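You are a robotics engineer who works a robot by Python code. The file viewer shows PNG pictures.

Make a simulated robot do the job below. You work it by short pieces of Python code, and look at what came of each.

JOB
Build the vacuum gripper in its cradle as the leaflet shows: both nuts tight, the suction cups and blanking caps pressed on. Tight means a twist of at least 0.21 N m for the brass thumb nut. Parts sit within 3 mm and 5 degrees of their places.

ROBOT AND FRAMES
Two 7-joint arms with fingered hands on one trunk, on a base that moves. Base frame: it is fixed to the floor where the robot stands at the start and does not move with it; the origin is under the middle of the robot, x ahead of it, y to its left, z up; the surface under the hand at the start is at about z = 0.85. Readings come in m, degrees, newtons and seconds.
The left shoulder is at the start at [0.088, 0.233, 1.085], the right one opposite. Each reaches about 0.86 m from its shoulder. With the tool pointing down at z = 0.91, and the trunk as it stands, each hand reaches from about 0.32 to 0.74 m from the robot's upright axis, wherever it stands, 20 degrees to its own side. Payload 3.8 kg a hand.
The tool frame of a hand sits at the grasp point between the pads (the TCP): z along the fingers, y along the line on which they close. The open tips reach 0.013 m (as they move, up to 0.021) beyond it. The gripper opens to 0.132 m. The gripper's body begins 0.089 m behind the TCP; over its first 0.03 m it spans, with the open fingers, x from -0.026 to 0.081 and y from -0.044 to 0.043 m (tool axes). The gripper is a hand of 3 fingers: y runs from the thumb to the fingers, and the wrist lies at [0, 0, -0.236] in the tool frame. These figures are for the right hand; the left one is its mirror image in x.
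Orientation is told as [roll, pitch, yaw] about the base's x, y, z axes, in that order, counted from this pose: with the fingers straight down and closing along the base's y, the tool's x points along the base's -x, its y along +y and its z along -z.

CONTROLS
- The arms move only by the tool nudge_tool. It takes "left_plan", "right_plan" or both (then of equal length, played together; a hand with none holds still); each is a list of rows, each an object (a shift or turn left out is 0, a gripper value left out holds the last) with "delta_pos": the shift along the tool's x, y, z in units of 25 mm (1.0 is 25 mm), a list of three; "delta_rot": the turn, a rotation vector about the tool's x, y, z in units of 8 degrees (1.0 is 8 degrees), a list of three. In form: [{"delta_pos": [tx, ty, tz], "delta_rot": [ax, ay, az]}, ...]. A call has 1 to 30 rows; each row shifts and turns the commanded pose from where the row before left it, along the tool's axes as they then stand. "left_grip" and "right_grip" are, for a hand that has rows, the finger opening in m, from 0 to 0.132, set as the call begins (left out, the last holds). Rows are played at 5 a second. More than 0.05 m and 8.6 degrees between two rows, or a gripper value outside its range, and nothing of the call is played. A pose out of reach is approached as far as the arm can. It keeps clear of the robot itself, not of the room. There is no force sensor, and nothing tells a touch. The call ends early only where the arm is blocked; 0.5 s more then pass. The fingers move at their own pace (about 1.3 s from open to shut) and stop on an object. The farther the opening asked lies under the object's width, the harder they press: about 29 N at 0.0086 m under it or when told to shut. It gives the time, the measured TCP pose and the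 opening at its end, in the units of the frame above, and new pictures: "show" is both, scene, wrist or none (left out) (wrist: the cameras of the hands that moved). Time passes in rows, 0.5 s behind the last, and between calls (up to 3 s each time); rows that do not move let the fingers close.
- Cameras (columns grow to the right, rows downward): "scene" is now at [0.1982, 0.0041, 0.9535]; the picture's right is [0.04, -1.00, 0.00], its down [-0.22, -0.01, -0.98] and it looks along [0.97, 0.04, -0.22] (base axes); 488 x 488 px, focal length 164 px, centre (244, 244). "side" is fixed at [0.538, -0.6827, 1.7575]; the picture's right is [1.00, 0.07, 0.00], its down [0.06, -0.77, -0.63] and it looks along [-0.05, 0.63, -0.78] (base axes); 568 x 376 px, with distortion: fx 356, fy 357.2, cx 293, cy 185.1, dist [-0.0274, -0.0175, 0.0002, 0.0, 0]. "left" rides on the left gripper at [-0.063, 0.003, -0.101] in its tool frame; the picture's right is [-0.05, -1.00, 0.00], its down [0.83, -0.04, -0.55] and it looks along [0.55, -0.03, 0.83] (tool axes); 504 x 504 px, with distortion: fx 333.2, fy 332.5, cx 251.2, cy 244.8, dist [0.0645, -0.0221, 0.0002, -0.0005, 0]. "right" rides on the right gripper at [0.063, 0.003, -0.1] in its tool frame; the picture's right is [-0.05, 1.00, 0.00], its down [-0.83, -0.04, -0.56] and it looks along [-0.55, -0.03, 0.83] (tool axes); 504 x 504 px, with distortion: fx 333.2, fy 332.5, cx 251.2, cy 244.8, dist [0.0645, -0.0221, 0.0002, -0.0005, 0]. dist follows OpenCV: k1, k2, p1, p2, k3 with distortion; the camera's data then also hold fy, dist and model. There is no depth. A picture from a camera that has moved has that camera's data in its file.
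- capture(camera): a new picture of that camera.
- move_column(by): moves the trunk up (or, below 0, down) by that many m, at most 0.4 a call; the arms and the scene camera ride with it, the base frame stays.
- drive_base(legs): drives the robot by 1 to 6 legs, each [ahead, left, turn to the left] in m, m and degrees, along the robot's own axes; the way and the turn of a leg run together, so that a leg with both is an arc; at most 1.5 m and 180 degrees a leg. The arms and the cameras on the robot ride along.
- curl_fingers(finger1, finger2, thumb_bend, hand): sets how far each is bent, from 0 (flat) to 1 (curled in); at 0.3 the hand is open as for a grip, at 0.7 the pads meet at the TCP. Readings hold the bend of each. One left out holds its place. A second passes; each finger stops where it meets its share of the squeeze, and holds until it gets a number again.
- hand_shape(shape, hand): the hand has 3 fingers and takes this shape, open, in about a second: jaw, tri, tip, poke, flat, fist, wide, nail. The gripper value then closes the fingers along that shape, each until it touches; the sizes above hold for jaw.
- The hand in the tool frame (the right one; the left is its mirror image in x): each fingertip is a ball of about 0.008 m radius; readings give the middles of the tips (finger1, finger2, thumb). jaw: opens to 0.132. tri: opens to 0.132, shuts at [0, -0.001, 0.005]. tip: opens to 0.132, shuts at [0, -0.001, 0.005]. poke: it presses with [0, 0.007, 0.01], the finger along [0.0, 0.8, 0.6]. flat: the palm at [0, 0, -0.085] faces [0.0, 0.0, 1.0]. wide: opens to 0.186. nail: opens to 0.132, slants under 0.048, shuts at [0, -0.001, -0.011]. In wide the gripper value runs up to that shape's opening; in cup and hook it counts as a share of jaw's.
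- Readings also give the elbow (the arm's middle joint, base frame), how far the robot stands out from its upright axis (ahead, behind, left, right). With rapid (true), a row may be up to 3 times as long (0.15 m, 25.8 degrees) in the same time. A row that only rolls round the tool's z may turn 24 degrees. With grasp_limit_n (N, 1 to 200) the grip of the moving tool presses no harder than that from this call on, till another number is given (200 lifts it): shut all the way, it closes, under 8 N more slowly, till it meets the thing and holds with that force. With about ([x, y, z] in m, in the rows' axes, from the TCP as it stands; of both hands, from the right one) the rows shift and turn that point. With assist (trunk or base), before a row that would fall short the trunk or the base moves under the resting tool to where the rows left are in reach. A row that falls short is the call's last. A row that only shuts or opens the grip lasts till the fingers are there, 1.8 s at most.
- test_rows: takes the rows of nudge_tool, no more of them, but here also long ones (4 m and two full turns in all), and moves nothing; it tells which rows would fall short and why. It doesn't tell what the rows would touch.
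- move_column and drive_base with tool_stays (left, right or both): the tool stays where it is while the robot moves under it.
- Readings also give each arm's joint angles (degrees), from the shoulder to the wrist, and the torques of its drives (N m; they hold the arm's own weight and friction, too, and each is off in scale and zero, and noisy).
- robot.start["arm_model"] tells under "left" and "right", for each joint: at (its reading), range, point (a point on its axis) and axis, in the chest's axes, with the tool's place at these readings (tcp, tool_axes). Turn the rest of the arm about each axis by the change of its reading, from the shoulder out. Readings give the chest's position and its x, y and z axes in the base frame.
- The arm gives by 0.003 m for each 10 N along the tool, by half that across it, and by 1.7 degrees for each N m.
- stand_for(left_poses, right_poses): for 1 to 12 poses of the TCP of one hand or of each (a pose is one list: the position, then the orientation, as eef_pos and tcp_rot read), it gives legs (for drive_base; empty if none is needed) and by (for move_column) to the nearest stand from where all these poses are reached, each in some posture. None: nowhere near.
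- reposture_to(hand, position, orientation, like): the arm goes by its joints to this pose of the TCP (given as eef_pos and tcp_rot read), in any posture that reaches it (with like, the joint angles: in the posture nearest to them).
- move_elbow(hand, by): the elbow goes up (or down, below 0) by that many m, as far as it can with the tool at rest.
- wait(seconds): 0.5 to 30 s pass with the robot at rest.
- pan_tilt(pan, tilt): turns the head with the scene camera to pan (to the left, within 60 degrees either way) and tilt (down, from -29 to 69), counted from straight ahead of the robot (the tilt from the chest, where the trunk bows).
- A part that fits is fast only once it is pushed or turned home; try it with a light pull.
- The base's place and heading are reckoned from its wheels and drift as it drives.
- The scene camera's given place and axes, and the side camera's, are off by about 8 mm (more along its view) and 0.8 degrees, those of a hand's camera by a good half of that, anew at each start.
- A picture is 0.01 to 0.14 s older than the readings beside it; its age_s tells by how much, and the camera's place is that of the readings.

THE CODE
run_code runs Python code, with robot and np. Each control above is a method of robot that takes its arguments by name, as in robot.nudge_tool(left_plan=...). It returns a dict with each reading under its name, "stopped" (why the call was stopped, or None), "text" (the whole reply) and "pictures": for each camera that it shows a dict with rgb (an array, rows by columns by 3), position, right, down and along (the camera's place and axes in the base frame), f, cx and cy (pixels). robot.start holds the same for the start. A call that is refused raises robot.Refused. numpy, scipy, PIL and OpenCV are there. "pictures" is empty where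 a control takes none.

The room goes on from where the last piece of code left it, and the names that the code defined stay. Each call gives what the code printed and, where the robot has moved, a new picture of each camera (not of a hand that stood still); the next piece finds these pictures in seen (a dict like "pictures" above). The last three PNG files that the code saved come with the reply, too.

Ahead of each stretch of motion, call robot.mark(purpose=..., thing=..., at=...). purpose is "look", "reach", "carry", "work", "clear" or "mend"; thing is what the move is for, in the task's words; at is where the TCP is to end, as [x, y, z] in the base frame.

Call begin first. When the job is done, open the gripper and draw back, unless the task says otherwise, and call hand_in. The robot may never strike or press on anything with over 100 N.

Request:
begin()

```text
The code runs in /workdir/runs/start0.
t: 0.0
left_eef_pos: [0.348, 0.1304, 1.0869]
left_tcp_rot: [-0.2, 0.0, 0.0]
left_finger_gap: 0.1316
left_shape: jaw
left_bend: [0.3, 0.3, 0.3]
left_fingertips: [[-0.0119, 0.0746, 0.0058], [0.0122, 0.0726, 0.0044], [-0.0001, -0.0746, 0.0043]]
left_joint angles: [124.6, 63.8, -45.5, 118.7, -55.1, 113.4, 4.8]
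left_joint torques: [9.35, 2.89, 6.08, -1.89, -0.01, -0.07, -0.02]
left_elbow: [0.3472, 0.3981, 1.19]
right_eef_pos: [0.2797, -0.1181, 1.1666]
right_tcp_rot: [0.1, 0.1, -0.2]
right_finger_gap: 0.1318
right_shape: jaw
right_bend: [0.3, 0.3, 0.3]
right_fingertips: [[0.0126, 0.074, 0.0046], [-0.0111, 0.0736, 0.0051], [-0.0002, -0.0744, 0.0039]]
right_joint angles: [140.4, 62.0, -45.5, 114.7, 139.8, -115.2, 14.2]
right_joint torques: [9.26, 1.36, 3.87, -3.27, -0.08, 0.1, -0.03]
right_elbow: [0.3258, -0.3774, 1.2543]
trunk travel left (down, up): [-0.375, 0.107]
robot x, y, heading: [0.0016, -0.0006, 0.1]
stands out: [0.435, 0.28, 0.472, 0.449]
chest position: [0.0408, 0.0001, 1.0738]
chest axes: [[0.8929, 0.0, -0.4503], [0.0, 1.0, 0.0], [0.4503, 0.0, 0.8929]]
head pan, tilt: [2.2, 12.7]
at 0 s; pictures: scene, right, left, side
```

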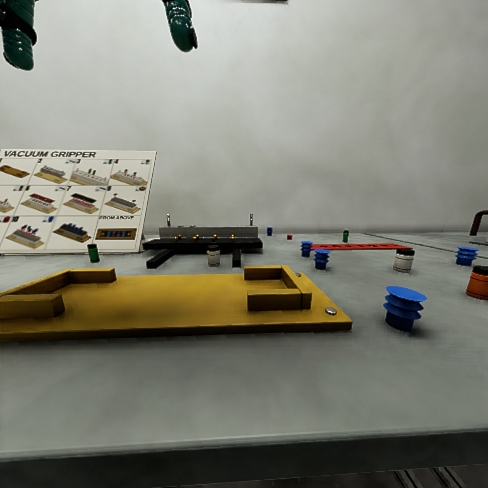

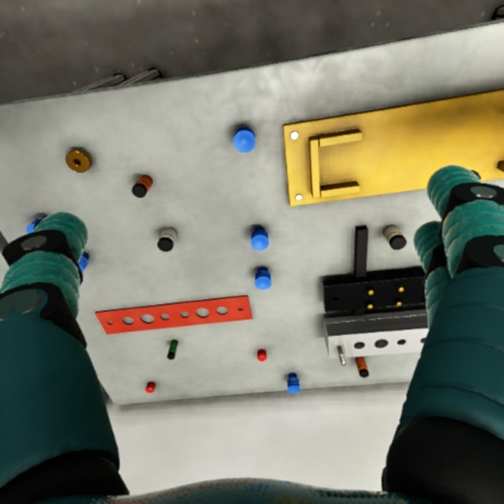

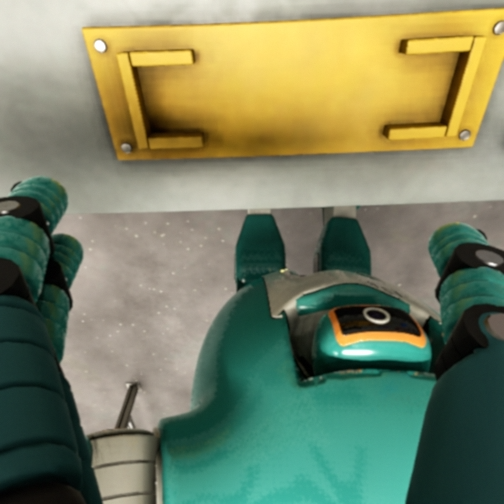

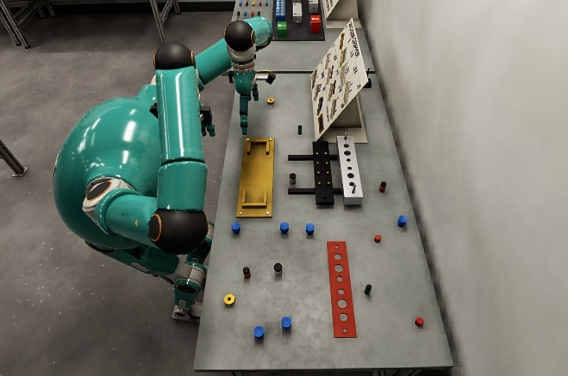

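```python
import os, json
print(os.getcwd(), os.listdir('.'))
S=robot.start
print(S.keys())
for k,v in S['pictures'].items():
    print(k,{a:(b if a!='rgb' else b.shape) for a,b in v.items()})
print(S['arm_model'])
from PIL import Image
def crop(img,x0,y0,x1,y1,s,name):
    im=Image.fromarray(np.asarray(img).astype('uint8')).crop((x0,y0,x1,y1)).resize((int((x1-x0)*s),int((y1-y0)*s)),Image.LANCZOS)
    im.save(name); return im
crop(S['pictures']['scene']['rgb'],0,140,170,270,6,'a.png')
crop(S['pictures']['side']['rgb'],190,0,470,376,3.5,'b.png')
crop(S['pictures']['right']['rgb'],0,60,504,420,2.5,'c.png')
print([m for m in dir(robot) if not m.startswith('_')])
```

```text
/workdir/runs/start0 ['now.json', '.link', '.new', '.mark', '.shown', 'printed.txt', 'pics']
dict_keys(['stopped', 'text', 't', 'left_eef_pos', 'left_tcp_rot', 'left_finger_gap', 'left_shape', 'left_bend', 'left_fingertips', 'left_joint angles', 'left_joint torques', 'left_elbow', 'right_eef_pos', 'right_tcp_rot', 'right_finger_gap', 'right_shape', 'right_bend', 'right_fingertips', 'right_joint angles', 'right_joint torques', 'right_elbow', 'trunk travel left (down, up)', 'robot x, y, heading', 'stands out', 'chest position', 'chest axes', 'head pan, tilt', 'pictures', 'arm_model'])
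scene {'position': array([0.1982, 0.0041, 0.9535]), 'right': array([ 0.0392, -0.9992,  0.    ]), 'down': array([-0.2193, -0.0086, -0.9756]), 'along': array([ 0.9749,  0.0383, -0.2195]), 'f': 163.5, 'cx': 244.0, 'cy': 244.0, 'age_s': 0.026, 'rgb': (488, 488, 3)}
right {'position': array([ 0.2165, -0.1163,  1.2658]), 'right': array([0.0543, 0.9985, 0.0013]), 'down': array([ 0.8307, -0.0459,  0.5547]), 'along': array([ 0.554 , -0.0291, -0.832 ]), 'f': 333.2, 'cx': 251.2, 'cy': 244.8, 'fy': 332.5, 'dist': array([ 0.0645, -0.0221,  0.0002, -0.0005,  0.    ]), 'model': 'radial', 'age_s': 0.041, 'rgb': (504, 504, 3)}
left {'position': array([0.4118, 0.135 , 1.1876]), 'right': array([ 5.300e-02, -9.986e-01,  8.000e-04]), 'down': array([-0.8304, -0.0436,  0.5555]), 'along': array([-0.5547, -0.0301, -0.8315]), 'f': 333.2, 'cx': 251.2, 'cy': 244.8, 'fy': 332.5, 'dist': array([ 0.0645, -0.0221,  0.0002, -0.0005,  0.    ]), 'model': 'radial', 'age_s': 0.022, 'rgb': (504, 504, 3)}
side {'position': array([ 0.538 , -0.6827,  1.7575]), 'right': array([0.9972, 0.0747, 0.    ]), 'down': array([ 0.058 , -0.7736, -0.6311]), 'along': array([-0.0471,  0.6293, -0.7757]), 'f': 356.0, 'cx': 293.0, 'cy': 185.1, 'fy': 357.2, 'dist': array([-0.0274, -0.0175,  0.0002,  0.    ,  0.    ]), 'model': 'radial', 'age_s': 0.015, 'rgb': (376, 568, 3)}
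{'left': {'at': [124.56, 63.77, -45.46, 118.68, -55.13, 113.41, 4.76], 'range': [[-66.0, 170.0], [-23.0, 147.0], [-147.0, 147.0], [2.0, 144.0], [-164.0, 164.0], [-115.0, 115.0], [-172.0, 172.0]], 'point': [[0.02, 0.1739, 0.0], [0.0368, 0.2335, 0.0305], [0.0915, 0.2894, 0.0873], [0.2201, 0.3986, 0.2402], [0.2117, 0.3162, 0.2958], [0.1618, 0.1312, 0.3609], [0.1866, 0.1312, 0.3118]], 'axis': [[0.0, -0.9553, -0.2955], [-0.5673, -0.2434, 0.7867], [-0.566, -0.5786, -0.5872], [0.8239, -0.3726, -0.4271], [0.2467, 0.9142, -0.3215], [0.8897, -0.0821, 0.4492], [-0.4506, 0.0009, 0.8927]], 'slides': [False, False, False, False, False, False, False], 'tcp': [0.2683, 0.131, 0.1499], 'tool_axes': [[-0.8927, -0.0008, -0.4506], [-0.0003, 1.0, -0.0012], [0.4506, -0.0009, -0.8927]]}, 'right': {'at': [140.44, 61.97, -45.51, 114.74, 139.81, -115.16, 14.18], 'range': [[-66.0, 170.0], [-23.0, 147.0], [-147.0, 147.0], [2.0, 144.0], [-164.0, 164.0], [-115.0, 115.0], [-172.0, 172.0]], 'point': [[0.02, -0.1739, 0.0], [0.033, -0.2322, 0.0345], [0.0767, -0.2817, 0.1052], [0.1722, -0.3755, 0.2893], [0.1446, -0.2966, 0.3438], [0.0658, -0.1191, 0.4007], [0.0906, -0.1191, 0.3516]], 'axis': [[0.0, -0.9553, 0.2955], [0.771, -0.1882, -0.6084], [0.452, -0.5113, 0.731], [-0.8644, -0.4534, 0.2174], [-0.3892, 0.8771, 0.2815], [0.8658, 0.2439, 0.437], [0.4502, 0.0015, -0.8929]], 'slides': [False, False, False, False, False, False, False], 'tcp': [0.1722, -0.1188, 0.1897], 'tool_axes': [[-0.8929, 0.0011, -0.4502], [0.0003, 1.0, 0.0019], [0.4502, 0.0015, -0.8929]]}}
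['Refused', 'start']
at 0 s; pictures: a.png, b.png, c.png
```

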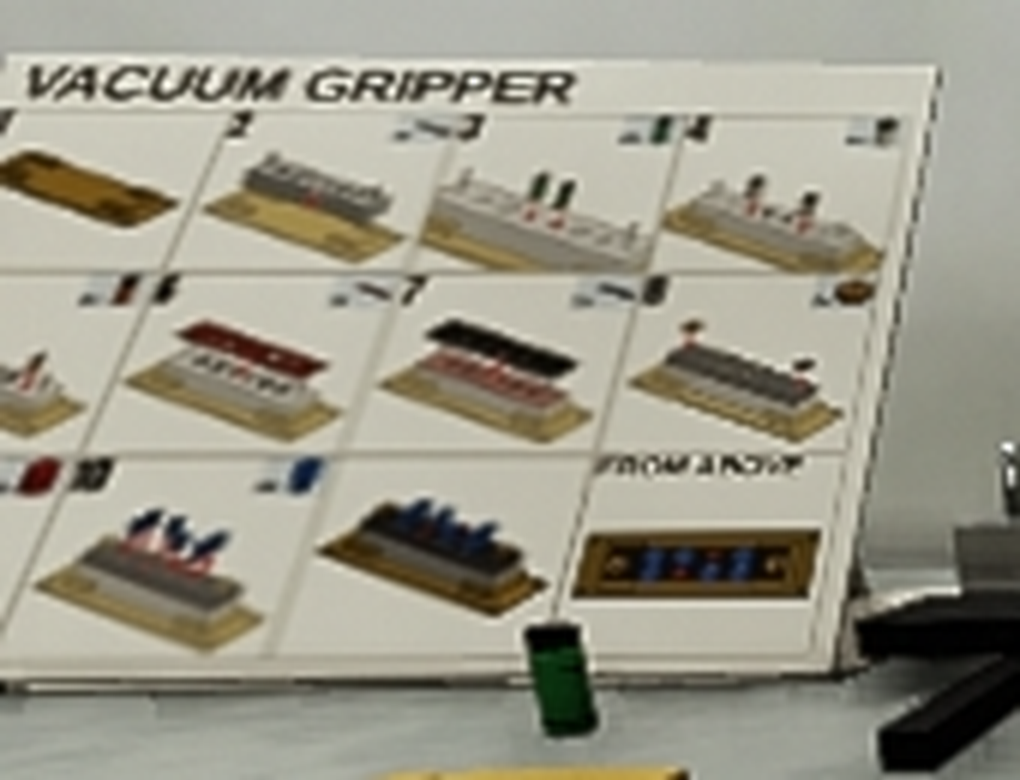

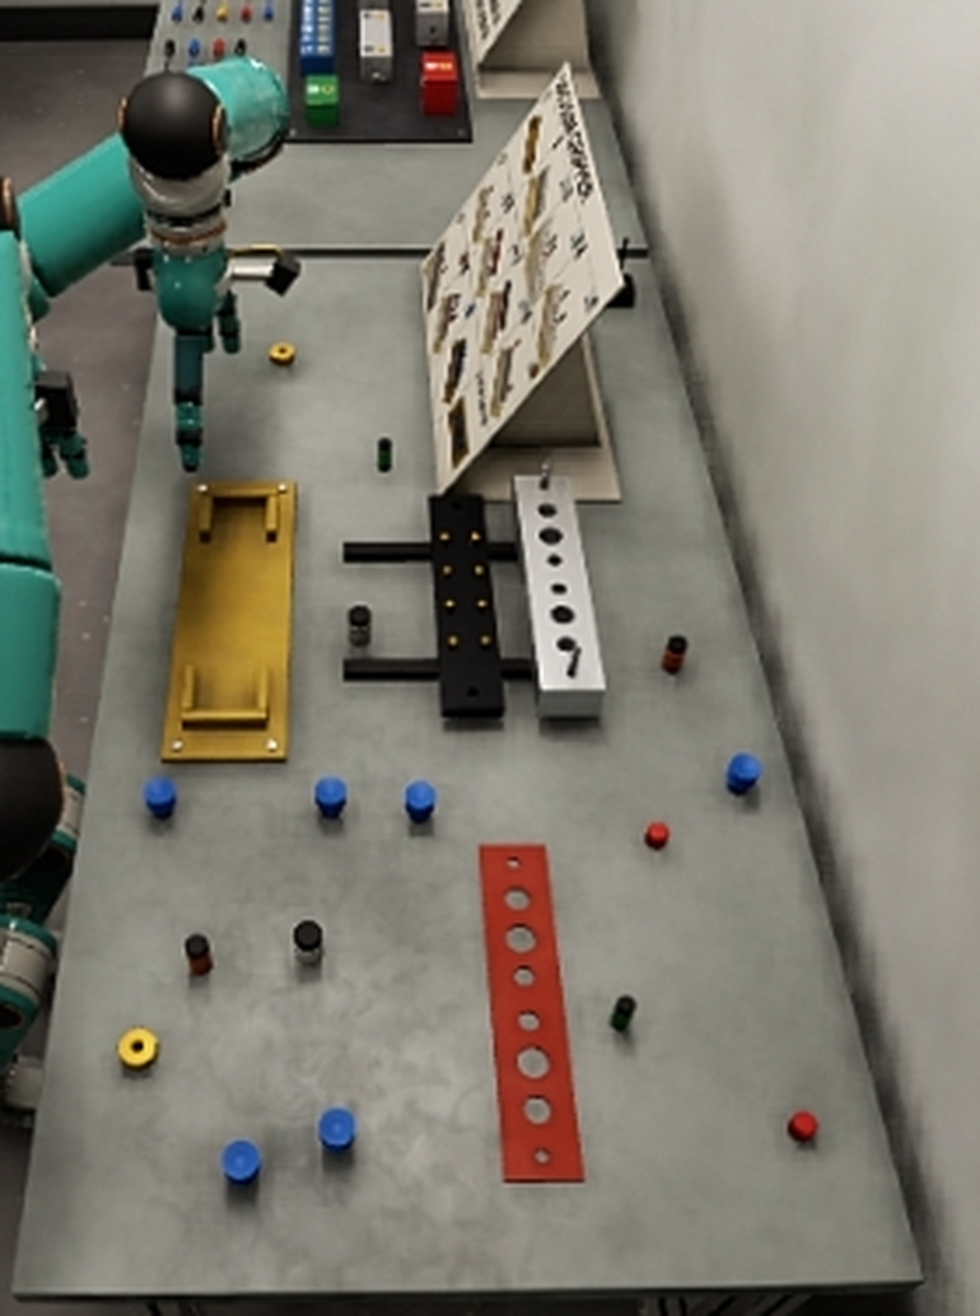

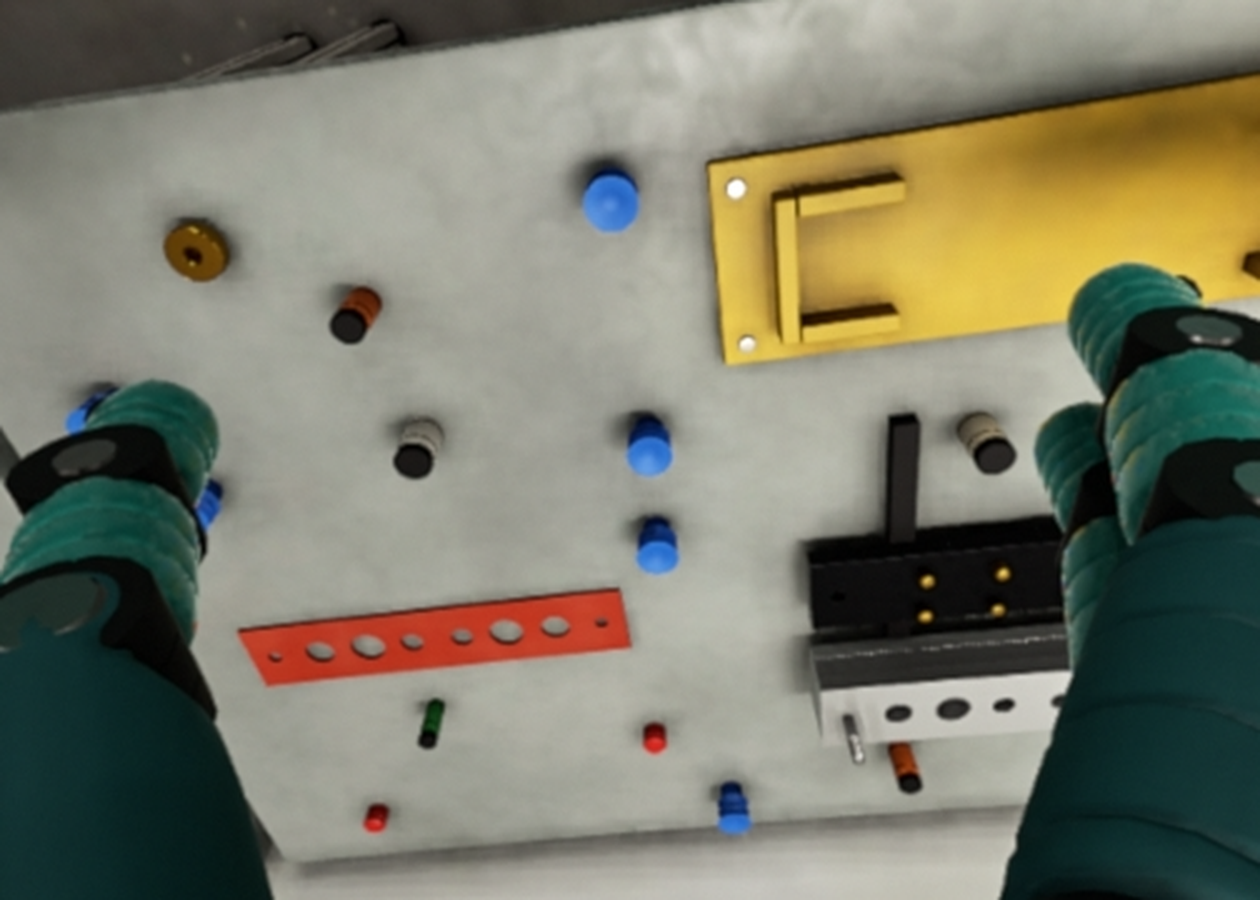

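```python
import cv2, time
from scipy.spatial.transform import Rotation as Rot
from scipy.optimize import least_squares
np.set_printoptions(precision=4,suppress=True,linewidth=160)
def camK(p):
    K=np.array([[p['f'],0,p['cx']],[0,p.get('fy',p['f']),p['cy']],[0,0,1.]]); d=np.array(p.get('dist',np.zeros(5)),float); return K,d
def camR(p):
    R=np.array([p['right'],p['down'],p['along']],float).T
    u,_,vt=np.linalg.svd(R); return u@vt
def ray(p,uv):
    K,d=camK(p); n=cv2.undistortPoints(np.array(uv,float).reshape(-1,1,2),K,d).reshape(-1,2)
    r=np.c_[n,np.ones(len(n))]@camR(p).T
    return r/np.linalg.norm(r,axis=1)[:,None]
def onz(p,uv,z):
    r=ray(p,uv); o=np.array(p['position']); t=(z-o[2])/r[:,2]; P=o+r*t[:,None]
    return P[0] if np.ndim(uv)==1 else P
def proj(p,P):
    K,d=camK(p); Q=(np.array(P,float).reshape(-1,3)-p['position'])@camR(p)
    uv=cv2.projectPoints(Q,np.zeros(3),np.zeros(3),K,d)[0].reshape(-1,2)
    return uv[0] if np.ndim(P)==1 else uv
def tri(obs):
    A=np.zeros((3,3));b=np.zeros(3)
    for p,uv in obs:
        r=ray(p,uv)[0];M=np.eye(3)-np.outer(r,r);A+=M;b+=M@p['position']
    X=np.linalg.solve(A,b)
    return X,[np.round(proj(p,X)-uv,1) for p,uv in obs]
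P0=S['pictures']
sd=lambda u,v:(190+u/3.5-0.5,v/3.5-0.5)
rt=lambda u,v:(u/2.5-0.5,60+v/2.5-0.5)
pts={'crad_nr':((162,759),(708,163)),'crad_fr':((286,758),(727,364)),'gask_nl':((480,846),(620,589)),'gask_fl':((545,845),(631,647)),'gask_nr':((504,1181),(238,630)),'gask_fr':((584,1181),(267,686)),
'nut':((138,1046),(194,255)),'or1':((197,944),(349,325)),'gy1':((308,933),(413,460)),'cupA':((160,792),(611,204)),'cupB':((331,791),(649,454)),'cupC':((420,795),(657,555)),'gr1':((626,1004),(428,739)),'cap1':((657,832),(654,741)),'cap2':((803,1123),(375,822)),'cupD':((744,768),(734,821)),'or2':((677,643),(909,783)),'gy2':((359,614),(994,456)),'bore6':((566,644),(899,713)),'bore5':((562,614),(953,709)),'cov_hole':((472,692),(839,596))}
for k,(a,b) in pts.items():
    print(k,*tri([(P0['side'],sd(*a)),(P0['right'],rt(*b))]))
print('left cam cradle',onz(P0['left'],[(83,28),(118,160),(473,146)],0.856))
print('side leaflet',onz(P0['side'],[sd(440,492),sd(420,268),sd(282,352),sd(384,468)],0.855))
r=robot.capture(camera='side'); print(r.keys())
```

```text
crad_nr [ 0.3193 -0.085   0.8556] [array([ 0.4, -0.3]), array([-0.8, -1. ])]
crad_fr [ 0.4267 -0.0746  0.8542] [array([ 0.3, -0.4]), array([-0.8, -0.8])]
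gask_nl [ 0.5977 -0.1439  0.8441] [array([ 0.3, -0.4]), array([-0.7, -0.6])]
gask_fl [ 0.652  -0.1393  0.845 ] [array([ 0.3, -0.4]), array([-0.6, -0.6])]
gask_nr [ 0.6207 -0.4113  0.8411] [array([ 0.9, -0.8]), array([-1.3, -1.2])]
gask_fr [ 0.6771 -0.4074  0.8416] [array([ 0.9, -0.9]), array([-1.2, -1.1])]
nut [ 0.3488 -0.3407  0.8585] [array([ 1.3, -0.6]), array([-2.3, -2.3])]
or1 [ 0.3819 -0.266   0.8785] [array([ 0.7, -0.4]), array([-1.3, -1.3])]
gy1 [ 0.4648 -0.2505  0.8778] [array([ 0.4, -0.3]), array([-0.7, -0.7])]
cupA [ 0.3291 -0.1317  0.877 ] [array([ 0.6, -0.4]), array([-1.2, -1.4])]
cupB [ 0.4703 -0.1193  0.875 ] [array([ 0.2, -0.3]), array([-0.5, -0.5])]
cupC [ 0.5445 -0.1173  0.8743] [array([ 0.2, -0.2]), array([-0.4, -0.4])]
gr1 [ 0.7067 -0.2879  0.8729] [array([ 0.3, -0.4]), array([-0.5, -0.5])]
cap1 [ 0.7442 -0.1262  0.8539] [array([ 0.1, -0.2]), array([-0.3, -0.2])]
cap2 [ 0.8344 -0.3596  0.8503] [array([ 0.4, -0.5]), array([-0.6, -0.6])]
cupD [ 0.8195 -0.0674  0.8715] [array([ 0.2, -0.4]), array([-0.6, -0.5])]
or2 [0.7718 0.0615 0.8766] [array([ 0. , -0.1]), array([-0.1, -0.1])]
gy2 [0.4785 0.0694 0.8819] [array([-0. ,  0.1]), array([0.2, 0.1])]
bore6 [0.6671 0.0358 0.8978] [array([ 0.1, -0.3]), array([-0.5, -0.4])]
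bore5 [0.6643 0.07   0.8984] [array([ 0. , -0.1]), array([-0.3, -0.2])]
cov_hole [ 0.5859 -0.0041  0.872 ] [array([ 0.2, -0.3]), array([-0.6, -0.5])]
left cam cradle [[ 0.3961  0.2711  0.856 ]
 [ 0.2867  0.2629  0.856 ]
 [ 0.3183 -0.0875  0.856 ]]
side leaflet [[0.5482 0.2657 0.855 ]
 [0.5093 0.6646 0.855 ]
 [0.3571 0.485  0.855 ]
 [0.4877 0.2977 0.855 ]]
dict_keys(['stopped', 'text', 'taken', 'pictures'])
at 0 s; pictures: none, as the robot has not moved
```

```python
R0=np.diag([-1.,1,-1])
def Rof(rpy): return Rot.from_euler('xyz',rpy,degrees=True).as_matrix()@R0
def rpyof(R): return Rot.from_matrix(R@R0.T).as_euler('xyz',degrees=True)
def Rz(a): return Rot.from_euler('z',a,degrees=True).as_matrix()
last=dict(S)
CMD={h:[np.array(S[h+'_eef_pos'],float),Rof(S[h+'_tcp_rot'])] for h in('left','right')}
def rows_from(p,R,poses):
    rows=[]
    for q,Q in poses:
        rows.append({'delta_pos':[float(x) for x in R.T@(q-p)/0.025],'delta_rot':[float(x) for x in Rot.from_matrix(R.T@Q).as_rotvec(degrees=True)/8]})
        p,R=q,Q
    return rows
def test(h,wps):
    rows=rows_from(*CMD[h],[(np.array(p,float),Rof(r) if np.ndim(r)==1 else r) for p,r in wps])
    try:
        r=robot.test_rows(**{h+'_plan':rows}); return r['text']
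    except robot.Refused as e: return 'REFUSED '+str(e)
print(test('left',[([0.66,0.12,1.0],[0,0,-85]),([0.66,0.12,0.885],[0,0,-85]),([0.66,0.12,0.96],[0,0,-85]),([0.357,0.093,0.96],[0,0,-85]),([0.357,0.093,0.875],[0,0,-85])]))
print(test('left',[([0.66,0.12,1.0],[0,0,95]),([0.66,0.12,0.885],[0,0,95]),([0.66,0.12,0.96],[0,0,95]),([0.357,0.093,0.96],[0,0,95]),([0.357,0.093,0.875],[0,0,95])]))
for nm,p in dict(gr1=[0.707,-0.288,0.87],cap1=[0.744,-0.126,0.857],cap2=[0.834,-0.36,0.857],cupD=[0.82,-0.067,0.865],or2=[0.772,0.06,0.87],gask=[0.637,-0.275,0.855],cupA=[0.329,-0.132,0.865],crad=[0.357,0.093,0.9],cradL=[0.347,0.21,0.9]).items():
    print(nm,test('right',[(np.array(p)+[0,0,0.06],[0,0,0]),(p,[0,0,0])]))
    print('   ',robot.stand_for(right_poses=[p+[0,0,0]])['text'])
```

```text
every row is in reach
left fingertips at the last pose, as now bent (base frame): [[0.432, 0.089, 0.87], [0.43, 0.113, 0.87], [0.283, 0.088, 0.871]]
every row is in reach
left fingertips at the last pose, as now bent (base frame): [[0.282, 0.1, 0.87], [0.285, 0.076, 0.87], [0.432, 0.101, 0.871]]
gr1 right hand would fall short: row 1 (row 1: the arm is stretched; short by 0.007 m and 0.0 degrees; another posture of the arm reaches the last pose; with assist the robot looks for a place from which the rows are in reach)
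right fingertips at the last pose, as now bent (base frame): [[0.696, -0.214, 0.865], [0.72, -0.214, 0.865], [0.709, -0.363, 0.866]]
    legs: [[0.075, 0.0, 0.0], [0.0, 0.0, 15.0]]
by: 0.0
cap1 right hand would fall short: row 1, 2 (row 1: the arm is stretched; short by 0.059 m and 0.0 degrees; no clear posture reaches the last pose from here; it does with the base 0.1 m ahead and 0.0 to the left; it does with the tool turned by [21.0, -21.0, 0.0] degrees about the base axes; with assist the robot looks for a place from which the rows are in reach)
right fingertips at the last pose, as now bent (base frame): [[0.733, -0.052, 0.852], [0.757, -0.052, 0.852], [0.745, -0.201, 0.853]]
    legs: [[0.075, 0.0, 0.0], [0.0, 0.0, 30.0]]
by: 0.0
cap2 right hand would fall short: row 1, 2 (row 1: the arm is stretched; short by 0.168 m and 0.0 degrees; no clear posture reaches the last pose from here; it does with the base 0.2 m ahead and 0.0 to the left; with assist the robot looks for a place from which the rows are in reach)
right fingertips at the last pose, as now bent (base frame): [[0.823, -0.285, 0.852], [0.847, -0.285, 0.853], [0.836, -0.434, 0.854]]
    legs: [[0.15, -0.15, 0.0], [0.0, 0.0, 60.0]]
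by: 0.1
cupD right hand would fall short: row 1, 2 (row 1: the arm is stretched; short by 0.16 m and 0.0 degrees; no clear posture reaches the last pose from here; it does with the base 0.2 m ahead and 0.0 to the left; with assist the robot looks for a place from which the rows are in reach)
right fingertips at the last pose, as now bent (base frame): [[0.809, 0.008, 0.86], [0.833, 0.008, 0.86], [0.821, -0.141, 0.861]]
    legs: [[0.075, 0.0, 0.0], [0.0, 0.0, 60.0]]
by: 0.0
or2 right hand would fall short: row 1, 2 (row 1: the arm is stretched; short by 0.153 m and 0.0 degrees; no clear posture reaches the last pose from here; it does with the base 0.2 m ahead and 0.0 to the left; with assist the robot looks for a place from which the rows are in reach)
right fingertips at the last pose, as now bent (base frame): [[0.76, 0.134, 0.865], [0.784, 0.134, 0.865], [0.773, -0.015, 0.866]]
    legs: [[0.075, 0.0, 0.0], [0.0, 0.0, 60.0]]
by: 0.0
gask every row is in reach
right fingertips at the last pose, as now bent (base frame): [[0.626, -0.201, 0.85], [0.65, -0.201, 0.85], [0.639, -0.35, 0.851]]
    legs: [[0.075, 0.0, 0.0]]
by: 0.0
cupA every row is in reach
right fingertips at the last pose, as now bent (base frame): [[0.318, -0.059, 0.86], [0.342, -0.059, 0.86], [0.33, -0.208, 0.861]]
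    legs: []
by: 0.0
crad right hand would fall short: row 1, 2 (row 1: the arm would meet the other arm; short by 0.068 m and 0.0 degrees; the last pose is in reach with the trunk moved by 0.05 m; with assist the robot looks for a place from which the rows are in reach)
right fingertips at the last pose, as now bent (base frame): [[0.345, 0.166, 0.895], [0.369, 0.166, 0.895], [0.358, 0.017, 0.896]]
    legs: []
by: 0.1
cradL right hand would fall short: row 1, 2 (row 1: the arm would meet the other arm; short by 0.178 m and 0.0 degrees; the last pose is in reach with the trunk moved by 0.1 m; with assist the robot looks for a place from which the rows are in reach)
right fingertips at the last pose, as now bent (base frame): [[0.335, 0.283, 0.894], [0.359, 0.283, 0.895], [0.347, 0.134, 0.896]]
    legs: [[-0.075, 0.075, 0.0]]
by: 0.0
at 0 s; pictures: scene, side
```

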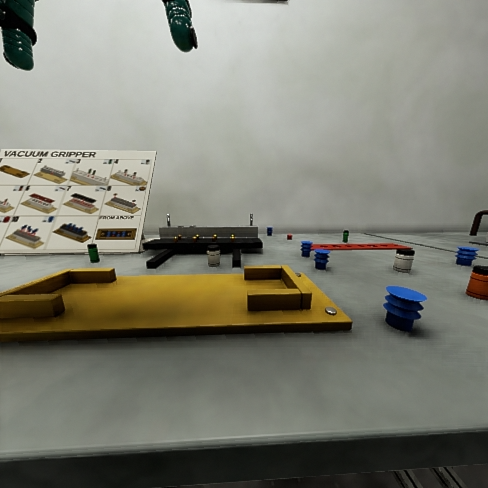

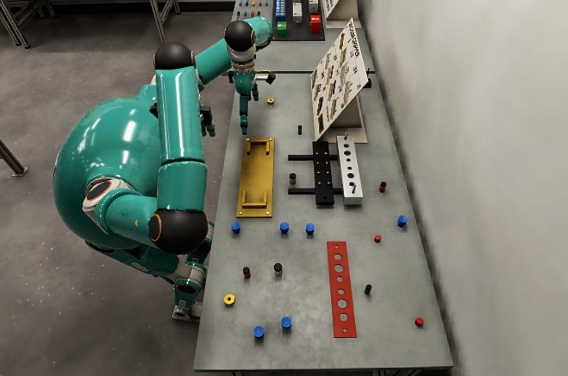

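```python
def avgcap(cam,n=6):
    ps=[robot.capture(camera=cam)['pictures'][cam] for i in range(n)]
    p=dict(ps[-1]); p['rgb']=np.mean([q['rgb'].astype(float) for q in ps],0); return p
def rectify(p,c,ex,ey,w,h,res,name=None,gamma=1.0):
    # picture right = ex, picture down = ey
    u=(np.arange(int(w/res))-w/res/2+0.5)*res; v=(np.arange(int(h/res))-h/res/2+0.5)*res
    U,V=np.meshgrid(u,v); P=np.array(c)+U[...,None]*np.array(ex)+V[...,None]*np.array(ey)
    K,d=camK(p); Q=(P-p['position'])@camR(p); x=Q[...,0]/Q[...,2]; y=Q[...,1]/Q[...,2]; r2=x*x+y*y
    k=1+d[0]*r2+d[1]*r2*r2
    xd=x*k+2*d[2]*x*y+d[3]*(r2+2*x*x); yd=y*k+d[2]*(r2+2*y*y)+2*d[3]*x*y
    bad=(Q[...,2]<=0)|(r2>6 if not np.any(d) else r2>1.6)
    mx=np.where(bad,-10,K[0,0]*xd+K[0,2]).astype('f4'); my=np.where(bad,-10,K[1,1]*yd+K[1,2]).astype('f4')
    im=cv2.remap(np.asarray(p['rgb'],'f4'),mx,my,cv2.INTER_CUBIC)
    im=255*(np.clip(im,0,255)/255)**gamma
    if name: Image.fromarray(im.astype('uint8')).save(name)
    return im
sideA=avgcap('side',8); sceneA=avgcap('scene',8); rightA=avgcap('right',4); leftA=avgcap('left',4)
a=rectify(sideA,[0.655,0.125,0.898],[0,-1,0],[-1,0,0],0.34,0.1,0.0003)
b=rectify(sideA,[0.575,0.115,0.872],[0,-1,0],[-1,0,0],0.34,0.1,0.0003,gamma=0.6)
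c=rectify(sideA,[0.637,-0.275,0.844],[0,-1,0],[-1,0,0],0.34,0.1,0.0003)
Image.fromarray(np.vstack([a,b,c]).astype('uint8')).save('a.png')
# leaflet plane
for nm,(u,v),(s,t) in [('br',(440,492),(835,678)),('tr',(622,288),(940,66))]:
    print(nm,tri([(sideA,sd(u,v)),(sceneA,(s/6-0.5,140+t/6-0.5))]))
crop(sceneA['rgb'],130,200,290,280,7,'b.png')
```

```text
br (array([0.549 , 0.2618, 0.8544]), [array([0.2, 0.9]), array([-1.3, -0.9])])
tr (array([0.6961, 0.2709, 1.1088]), [array([-0.1, -0.3]), array([0.3, 0.3])])
at 0 s; pictures: a.png, b.png
```

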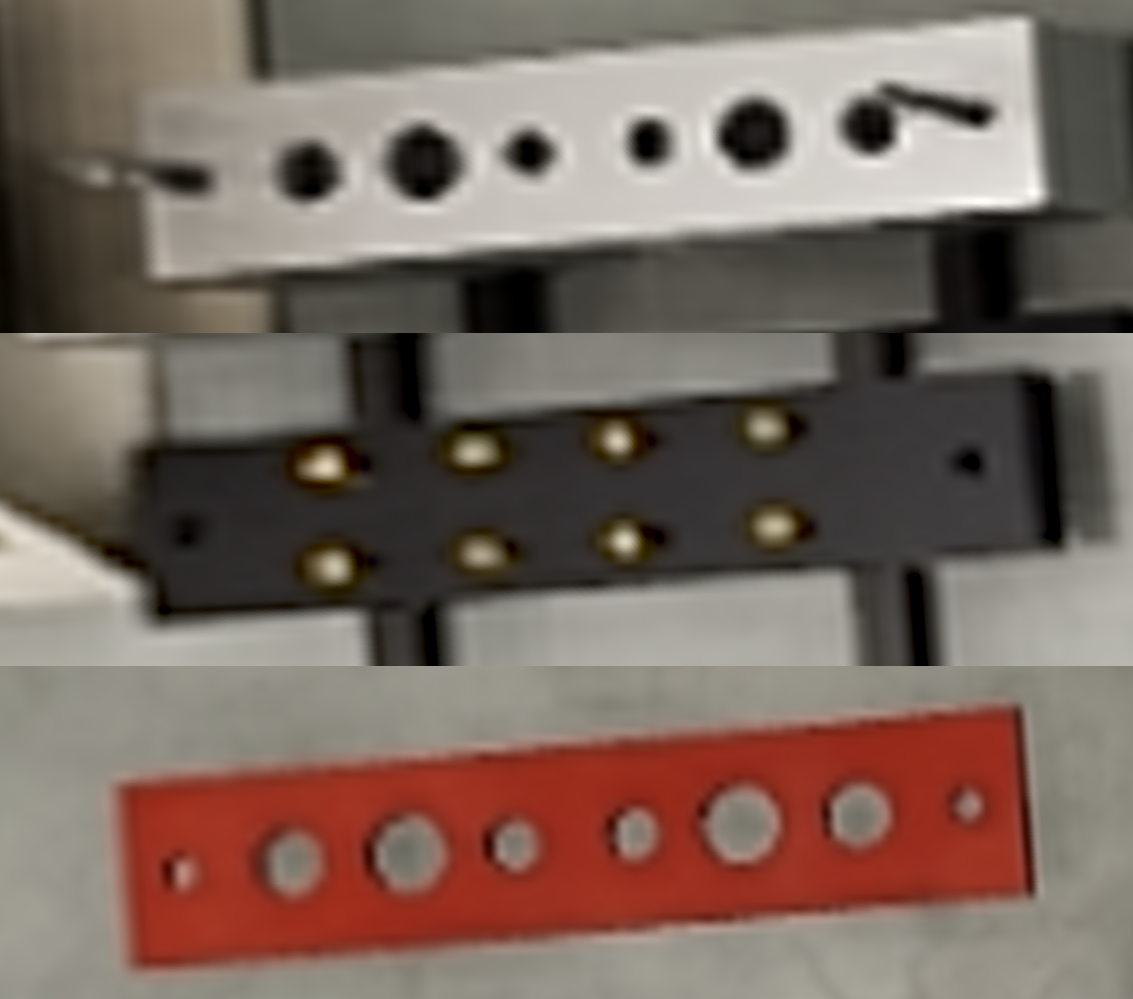

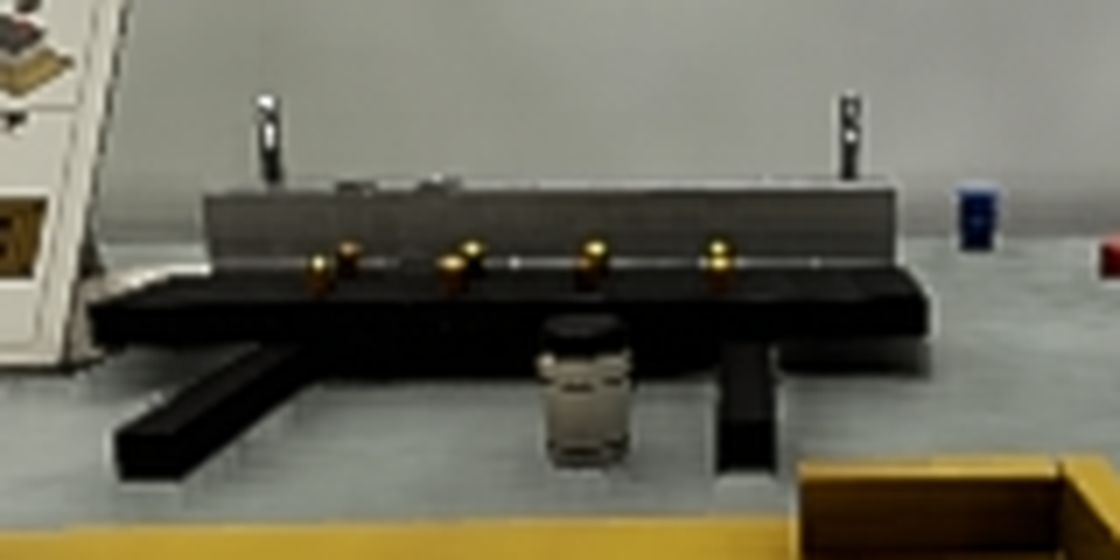

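```python
br=np.array([0.549,0.2618,0.8544]); tr=np.array([0.6961,0.2709,1.1088]); bl=np.array([0.5093,0.6646,0.855])
ex=(br-bl)/np.linalg.norm(br-bl); ey=(br-tr); ey-=ex*(ey@ex); Hh=np.linalg.norm(ey); ey/=Hh
LC=br-ex*0.2-ey*Hh/2
a=rectify(sceneA,LC,ex,ey,0.44,0.32,0.00035,'a.png')
b=rectify(sideA,LC,ex,ey,0.44,0.32,0.00035,'b.png')
print(LC,ex,ey,Hh)
```

```text
[0.6027 0.4679 0.9819] [ 0.0981 -0.9952 -0.0015] [-0.4987 -0.0479 -0.8654] 0.29396535450950917
at 0 s; pictures: a.png, b.png
```

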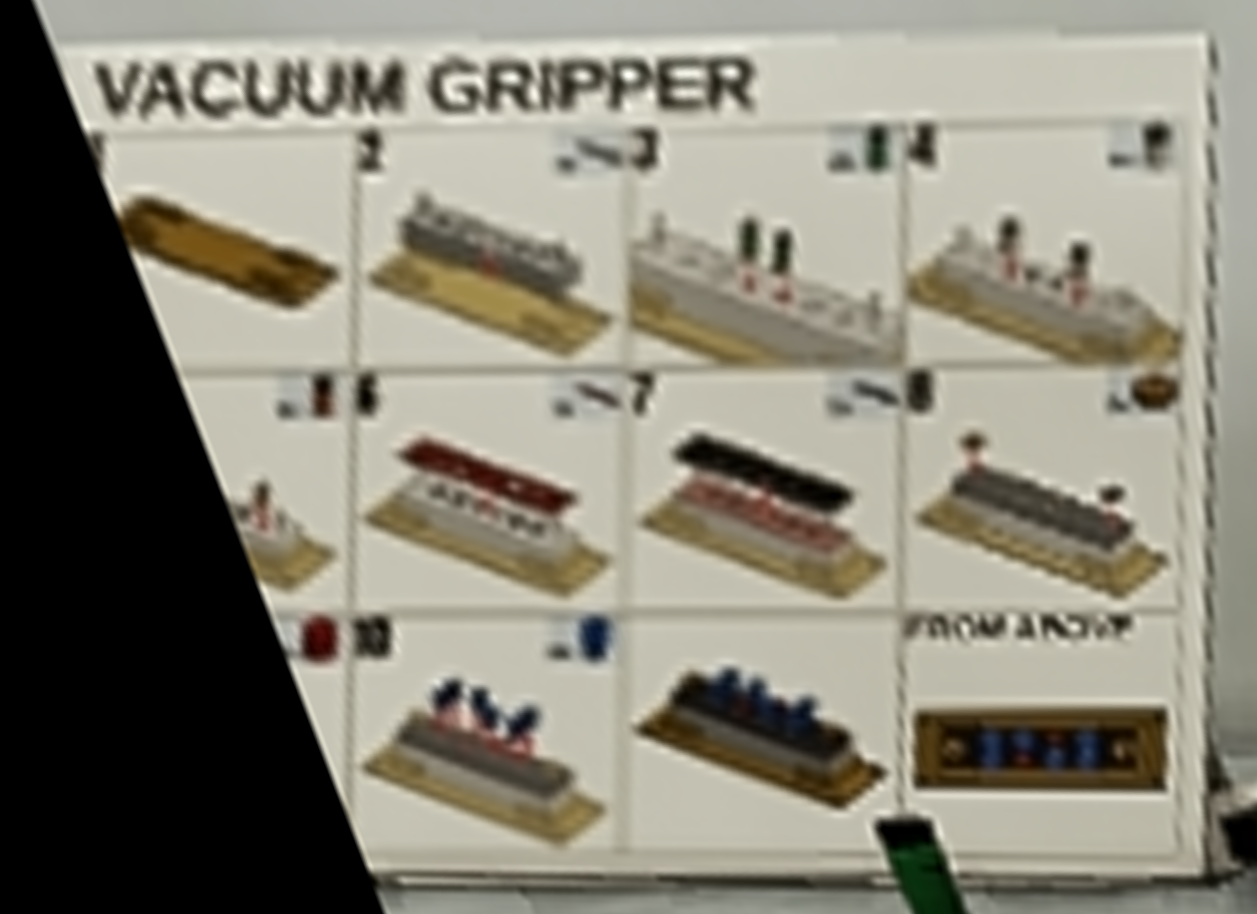

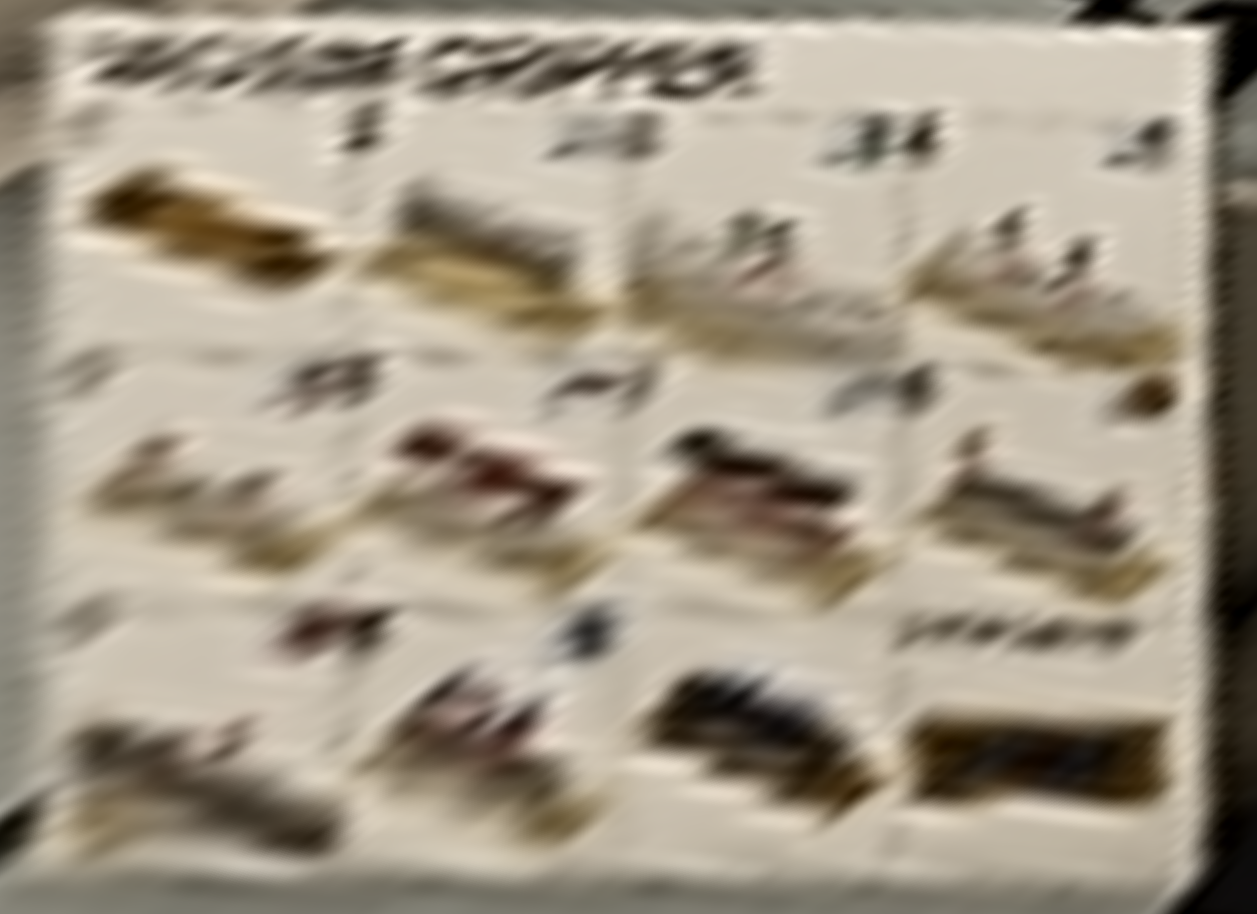

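```python
from scipy.spatial.transform import Slerp
LOG=[]; PICS={}
def asR(r): 
    r=np.array(r,float); return Rof(r) if r.ndim==1 else r
def path(p0,Ra,wps,v=0.045,w=8.0,blend=0.05,ease=2.0,vend=None,n=None):
    P=[np.array(p0,float)]+[np.array(a,float) for a,b in wps]; Rs=[Ra]
    for a,b in wps: Rs.append(Rs[-1] if b is None else asR(b))
    N=len(P)-1; sl=Slerp(np.arange(N+1),Rot.from_matrix(np.array(Rs)))
    L=[max(np.linalg.norm(P[i+1]-P[i]),1e-9) for i in range(N)]
    lin=lambda t:(lambda i:P[i]+(P[i+1]-P[i])*(t-i))(min(int(t),N-1))
    ts=np.linspace(0,N,400*N+1); X=np.array([lin(t) for t in ts])
    for i in range(1,N):
        b=blend[i-1] if np.ndim(blend) else blend
        a0=min(b/L[i-1],0.5); a1=min(b/L[i],0.5)
        if b<=0: continue
        m=(ts>=i-a0)&(ts<=i+a1); s=((ts[m]-(i-a0))/(a0+a1))[:,None]
        X[m]=(1-s)**2*lin(i-a0)+2*s*(1-s)*P[i]+s**2*lin(i+a1)
    Q=sl(ts); dp=np.linalg.norm(np.diff(X,axis=0),axis=1); da=np.degrees((Q[:-1].inv()*Q[1:]).magnitude())
    vv=np.full(len(dp),v)
    if vend is not None:
        rem=np.cumsum(dp[::-1])[::-1]; vv=np.minimum(v,np.sqrt(vend**2+2*0.012*np.maximum(rem-vend,0)))
    c=np.r_[0,np.cumsum(np.maximum(np.maximum(dp/vv,da/w),1e-9))]; T=c[-1]
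    e=min(ease,max(T,1e-6)); M=n or max(1,int(np.ceil(T+e-1e-6)))
    tt=np.arange(1,M+1)/M*(T+e)
    s=np.where(tt<e,tt**2/(2*e),np.where(tt>T,T-(T+e-tt)**2/(2*e),tt-e/2)); s[-1]=T
    tq=np.interp(s,c,ts)
    return [(np.array([np.interp(t,ts,X[:,k]) for k in range(3)]),sl(min(t,N)).as_matrix()) for t in tq]
def rep(r,hs):
    global last
    last=r; LOG.append({k:v for k,v in r.items() if k!='pictures'})
    for h in hs:
        e=np.array(r[h+'_eef_pos'])-CMD[h][0]; er=Rot.from_matrix(Rof(r[h+'_tcp_rot'])@CMD[h][1].T).as_rotvec(degrees=True)
        print(f"t={r['t']} {h} pos {r[h+'_eef_pos']} rot {r[h+'_tcp_rot']} gap {r[h+'_finger_gap']} err mm {np.round(e*1000,1)} deg {np.round(er,1)}\n   q {r[h+'_joint angles']} tau {r[h+'_joint torques']} bend {r[h+'_bend']} tips {r[h+'_fingertips']}")
    if r['stopped']: print('STOPPED',r['stopped'],'\n',r['text'])
def play(plans,grips={},**kw):
    # plans: hand -> list of (pos,R)
    n=max(len(v) for v in plans.values()); k=0
    while k<n:
        m=min(30,n-k); args={}; ends={}
        for h,ps in plans.items():
            ps=list(ps)+[ps[-1]]*(n-len(ps)); seg=ps[k:k+m]
            args[h+'_plan']=rows_from(*CMD[h],seg); ends[h]=seg[-1]
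            if h in grips and grips[h] is not None and k==0: args[h+'_grip']=float(grips[h])
        r=robot.nudge_tool(**args,**kw)
        for h in plans: CMD[h]=[ends[h][0].copy(),ends[h][1].copy()]
        k+=m
        if r['stopped']: break
    rep(r,list(plans)); return r
def check(plans):
    n=max(len(v) for v in plans.values()); st=max(1,int(np.ceil(n/30))); args={}
    for h,ps in plans.items():
        ps=list(ps)+[ps[-1]]*(n-len(ps)); args[h+'_plan']=rows_from(*CMD[h],ps[::-1][::st][::-1])
    t=robot.test_rows(**args)['text']; ok=t.startswith('every row')
    if not ok: print('TEST:',t)
    return ok
def go(h,wps,grip=None,kw={},chk=True,**k):
    ps=path(*CMD[h],wps,**k)
    if chk and not check({h:ps}): raise RuntimeError('out of reach')
    return play({h:ps},{h:grip},**kw)
def hold(h,grip,n=1,**kw): return play({h:[tuple(CMD[h])]*n},{h:grip},**kw)
def snap(name,cam,n=3):
    p=avgcap(cam,n)
    if cam in CMD: p['cmd']=[CMD[cam][0].copy(),CMD[cam][1].copy()]; p['tcp']=[np.array(last[cam+'_eef_pos']),Rof(last[cam+'_tcp_rot'])]; p['tips']=np.array(last[cam+'_fingertips'])
    p['cam']=cam; PICS[name]=p; return p
for nm,c in [('L0','left'),('R0','right'),('S0','side'),('H0','scene')]: snap(nm,c,6)
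print(PICS['L0']['position'],P0['left']['position'])
tgt=[0.655,0.118,0.975]
robot.mark(purpose='reach',thing='manifold body',at=[0.66,0.12,0.895])
r=go('left',[([0.60,0.11,1.04],[0,0,-70]),(tgt,[0,0,-85.5])],grip=0.08)
print(r['text'])
snap('L1','left');
```

```text
[0.4118 0.135  1.1876] [0.4118 0.135  1.1876]
t=3.4 left pos [0.6549, 0.1182, 0.9753] rot [0.3, 0.2, -85.3] gap 0.0797 err mm [-0.1  0.2  0.3] deg [ 0.2 -0.3  0.2]
   q [125.1, 39.1, -75.2, 47.3, -83.3, 100.4, -138.9] tau [15.08, 5.03, 6.14, -0.55, 0.1, 0.03, -0.05] bend [0.46, 0.46, 0.47] tips [[-0.0123, 0.0484, 0.006], [0.0117, 0.049, 0.0055], [-0.0002, -0.0491, 0.0037]]
t: 3.4
left_eef_pos: [0.6549, 0.1182, 0.9753]
left_tcp_rot: [0.3, 0.2, -85.3]
left_finger_gap: 0.0797
left_shape: jaw
left_bend: [0.46, 0.46, 0.47]
left_fingertips: [[-0.0123, 0.0484, 0.006], [0.0117, 0.049, 0.0055], [-0.0002, -0.0491, 0.0037]]
left_joint angles: [125.1, 39.1, -75.2, 47.3, -83.3, 100.4, -138.9]
left_joint torques: [15.08, 5.03, 6.14, -0.55, 0.1, 0.03, -0.05]
left_elbow: [0.4016, 0.2675, 1.1514]
right_eef_pos: [0.2797, -0.118, 1.1667]
right_tcp_rot: [0.1, 0.1, -0.1]
right_finger_gap: 0.1318
right_shape: jaw
right_bend: [0.3, 0.3, 0.3]
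right_fingertips: [[0.0126, 0.074, 0.0046], [-0.0111, 0.0736, 0.0051], [-0.0002, -0.0744, 0.0039]]
right_joint angles: [140.6, 61.9, -45.5, 114.7, 139.9, -115.2, 14.2]
right_joint torques: [8.75, 1.84, 3.99, -3.34, -0.09, 0.11, -0.02]
right_elbow: [0.3258, -0.3774, 1.2543]
left joints allow a turn about the tool's z of: [30.0, -310.0]
trunk travel left (down, up): [-0.375, 0.107]
robot x, y, heading: [0.0016, -0.0006, 0.1]
stands out: [0.728, 0.28, 0.335, 0.449]
chest position: [0.0408, 0.0001, 1.0734]
chest axes: [[0.8925, 0.0, -0.451], [0.0, 1.0, 0.0], [0.451, 0.0, 0.8925]]
head pan, tilt: [2.2, 12.7]
at 3 s; pictures: scene, left, side
```

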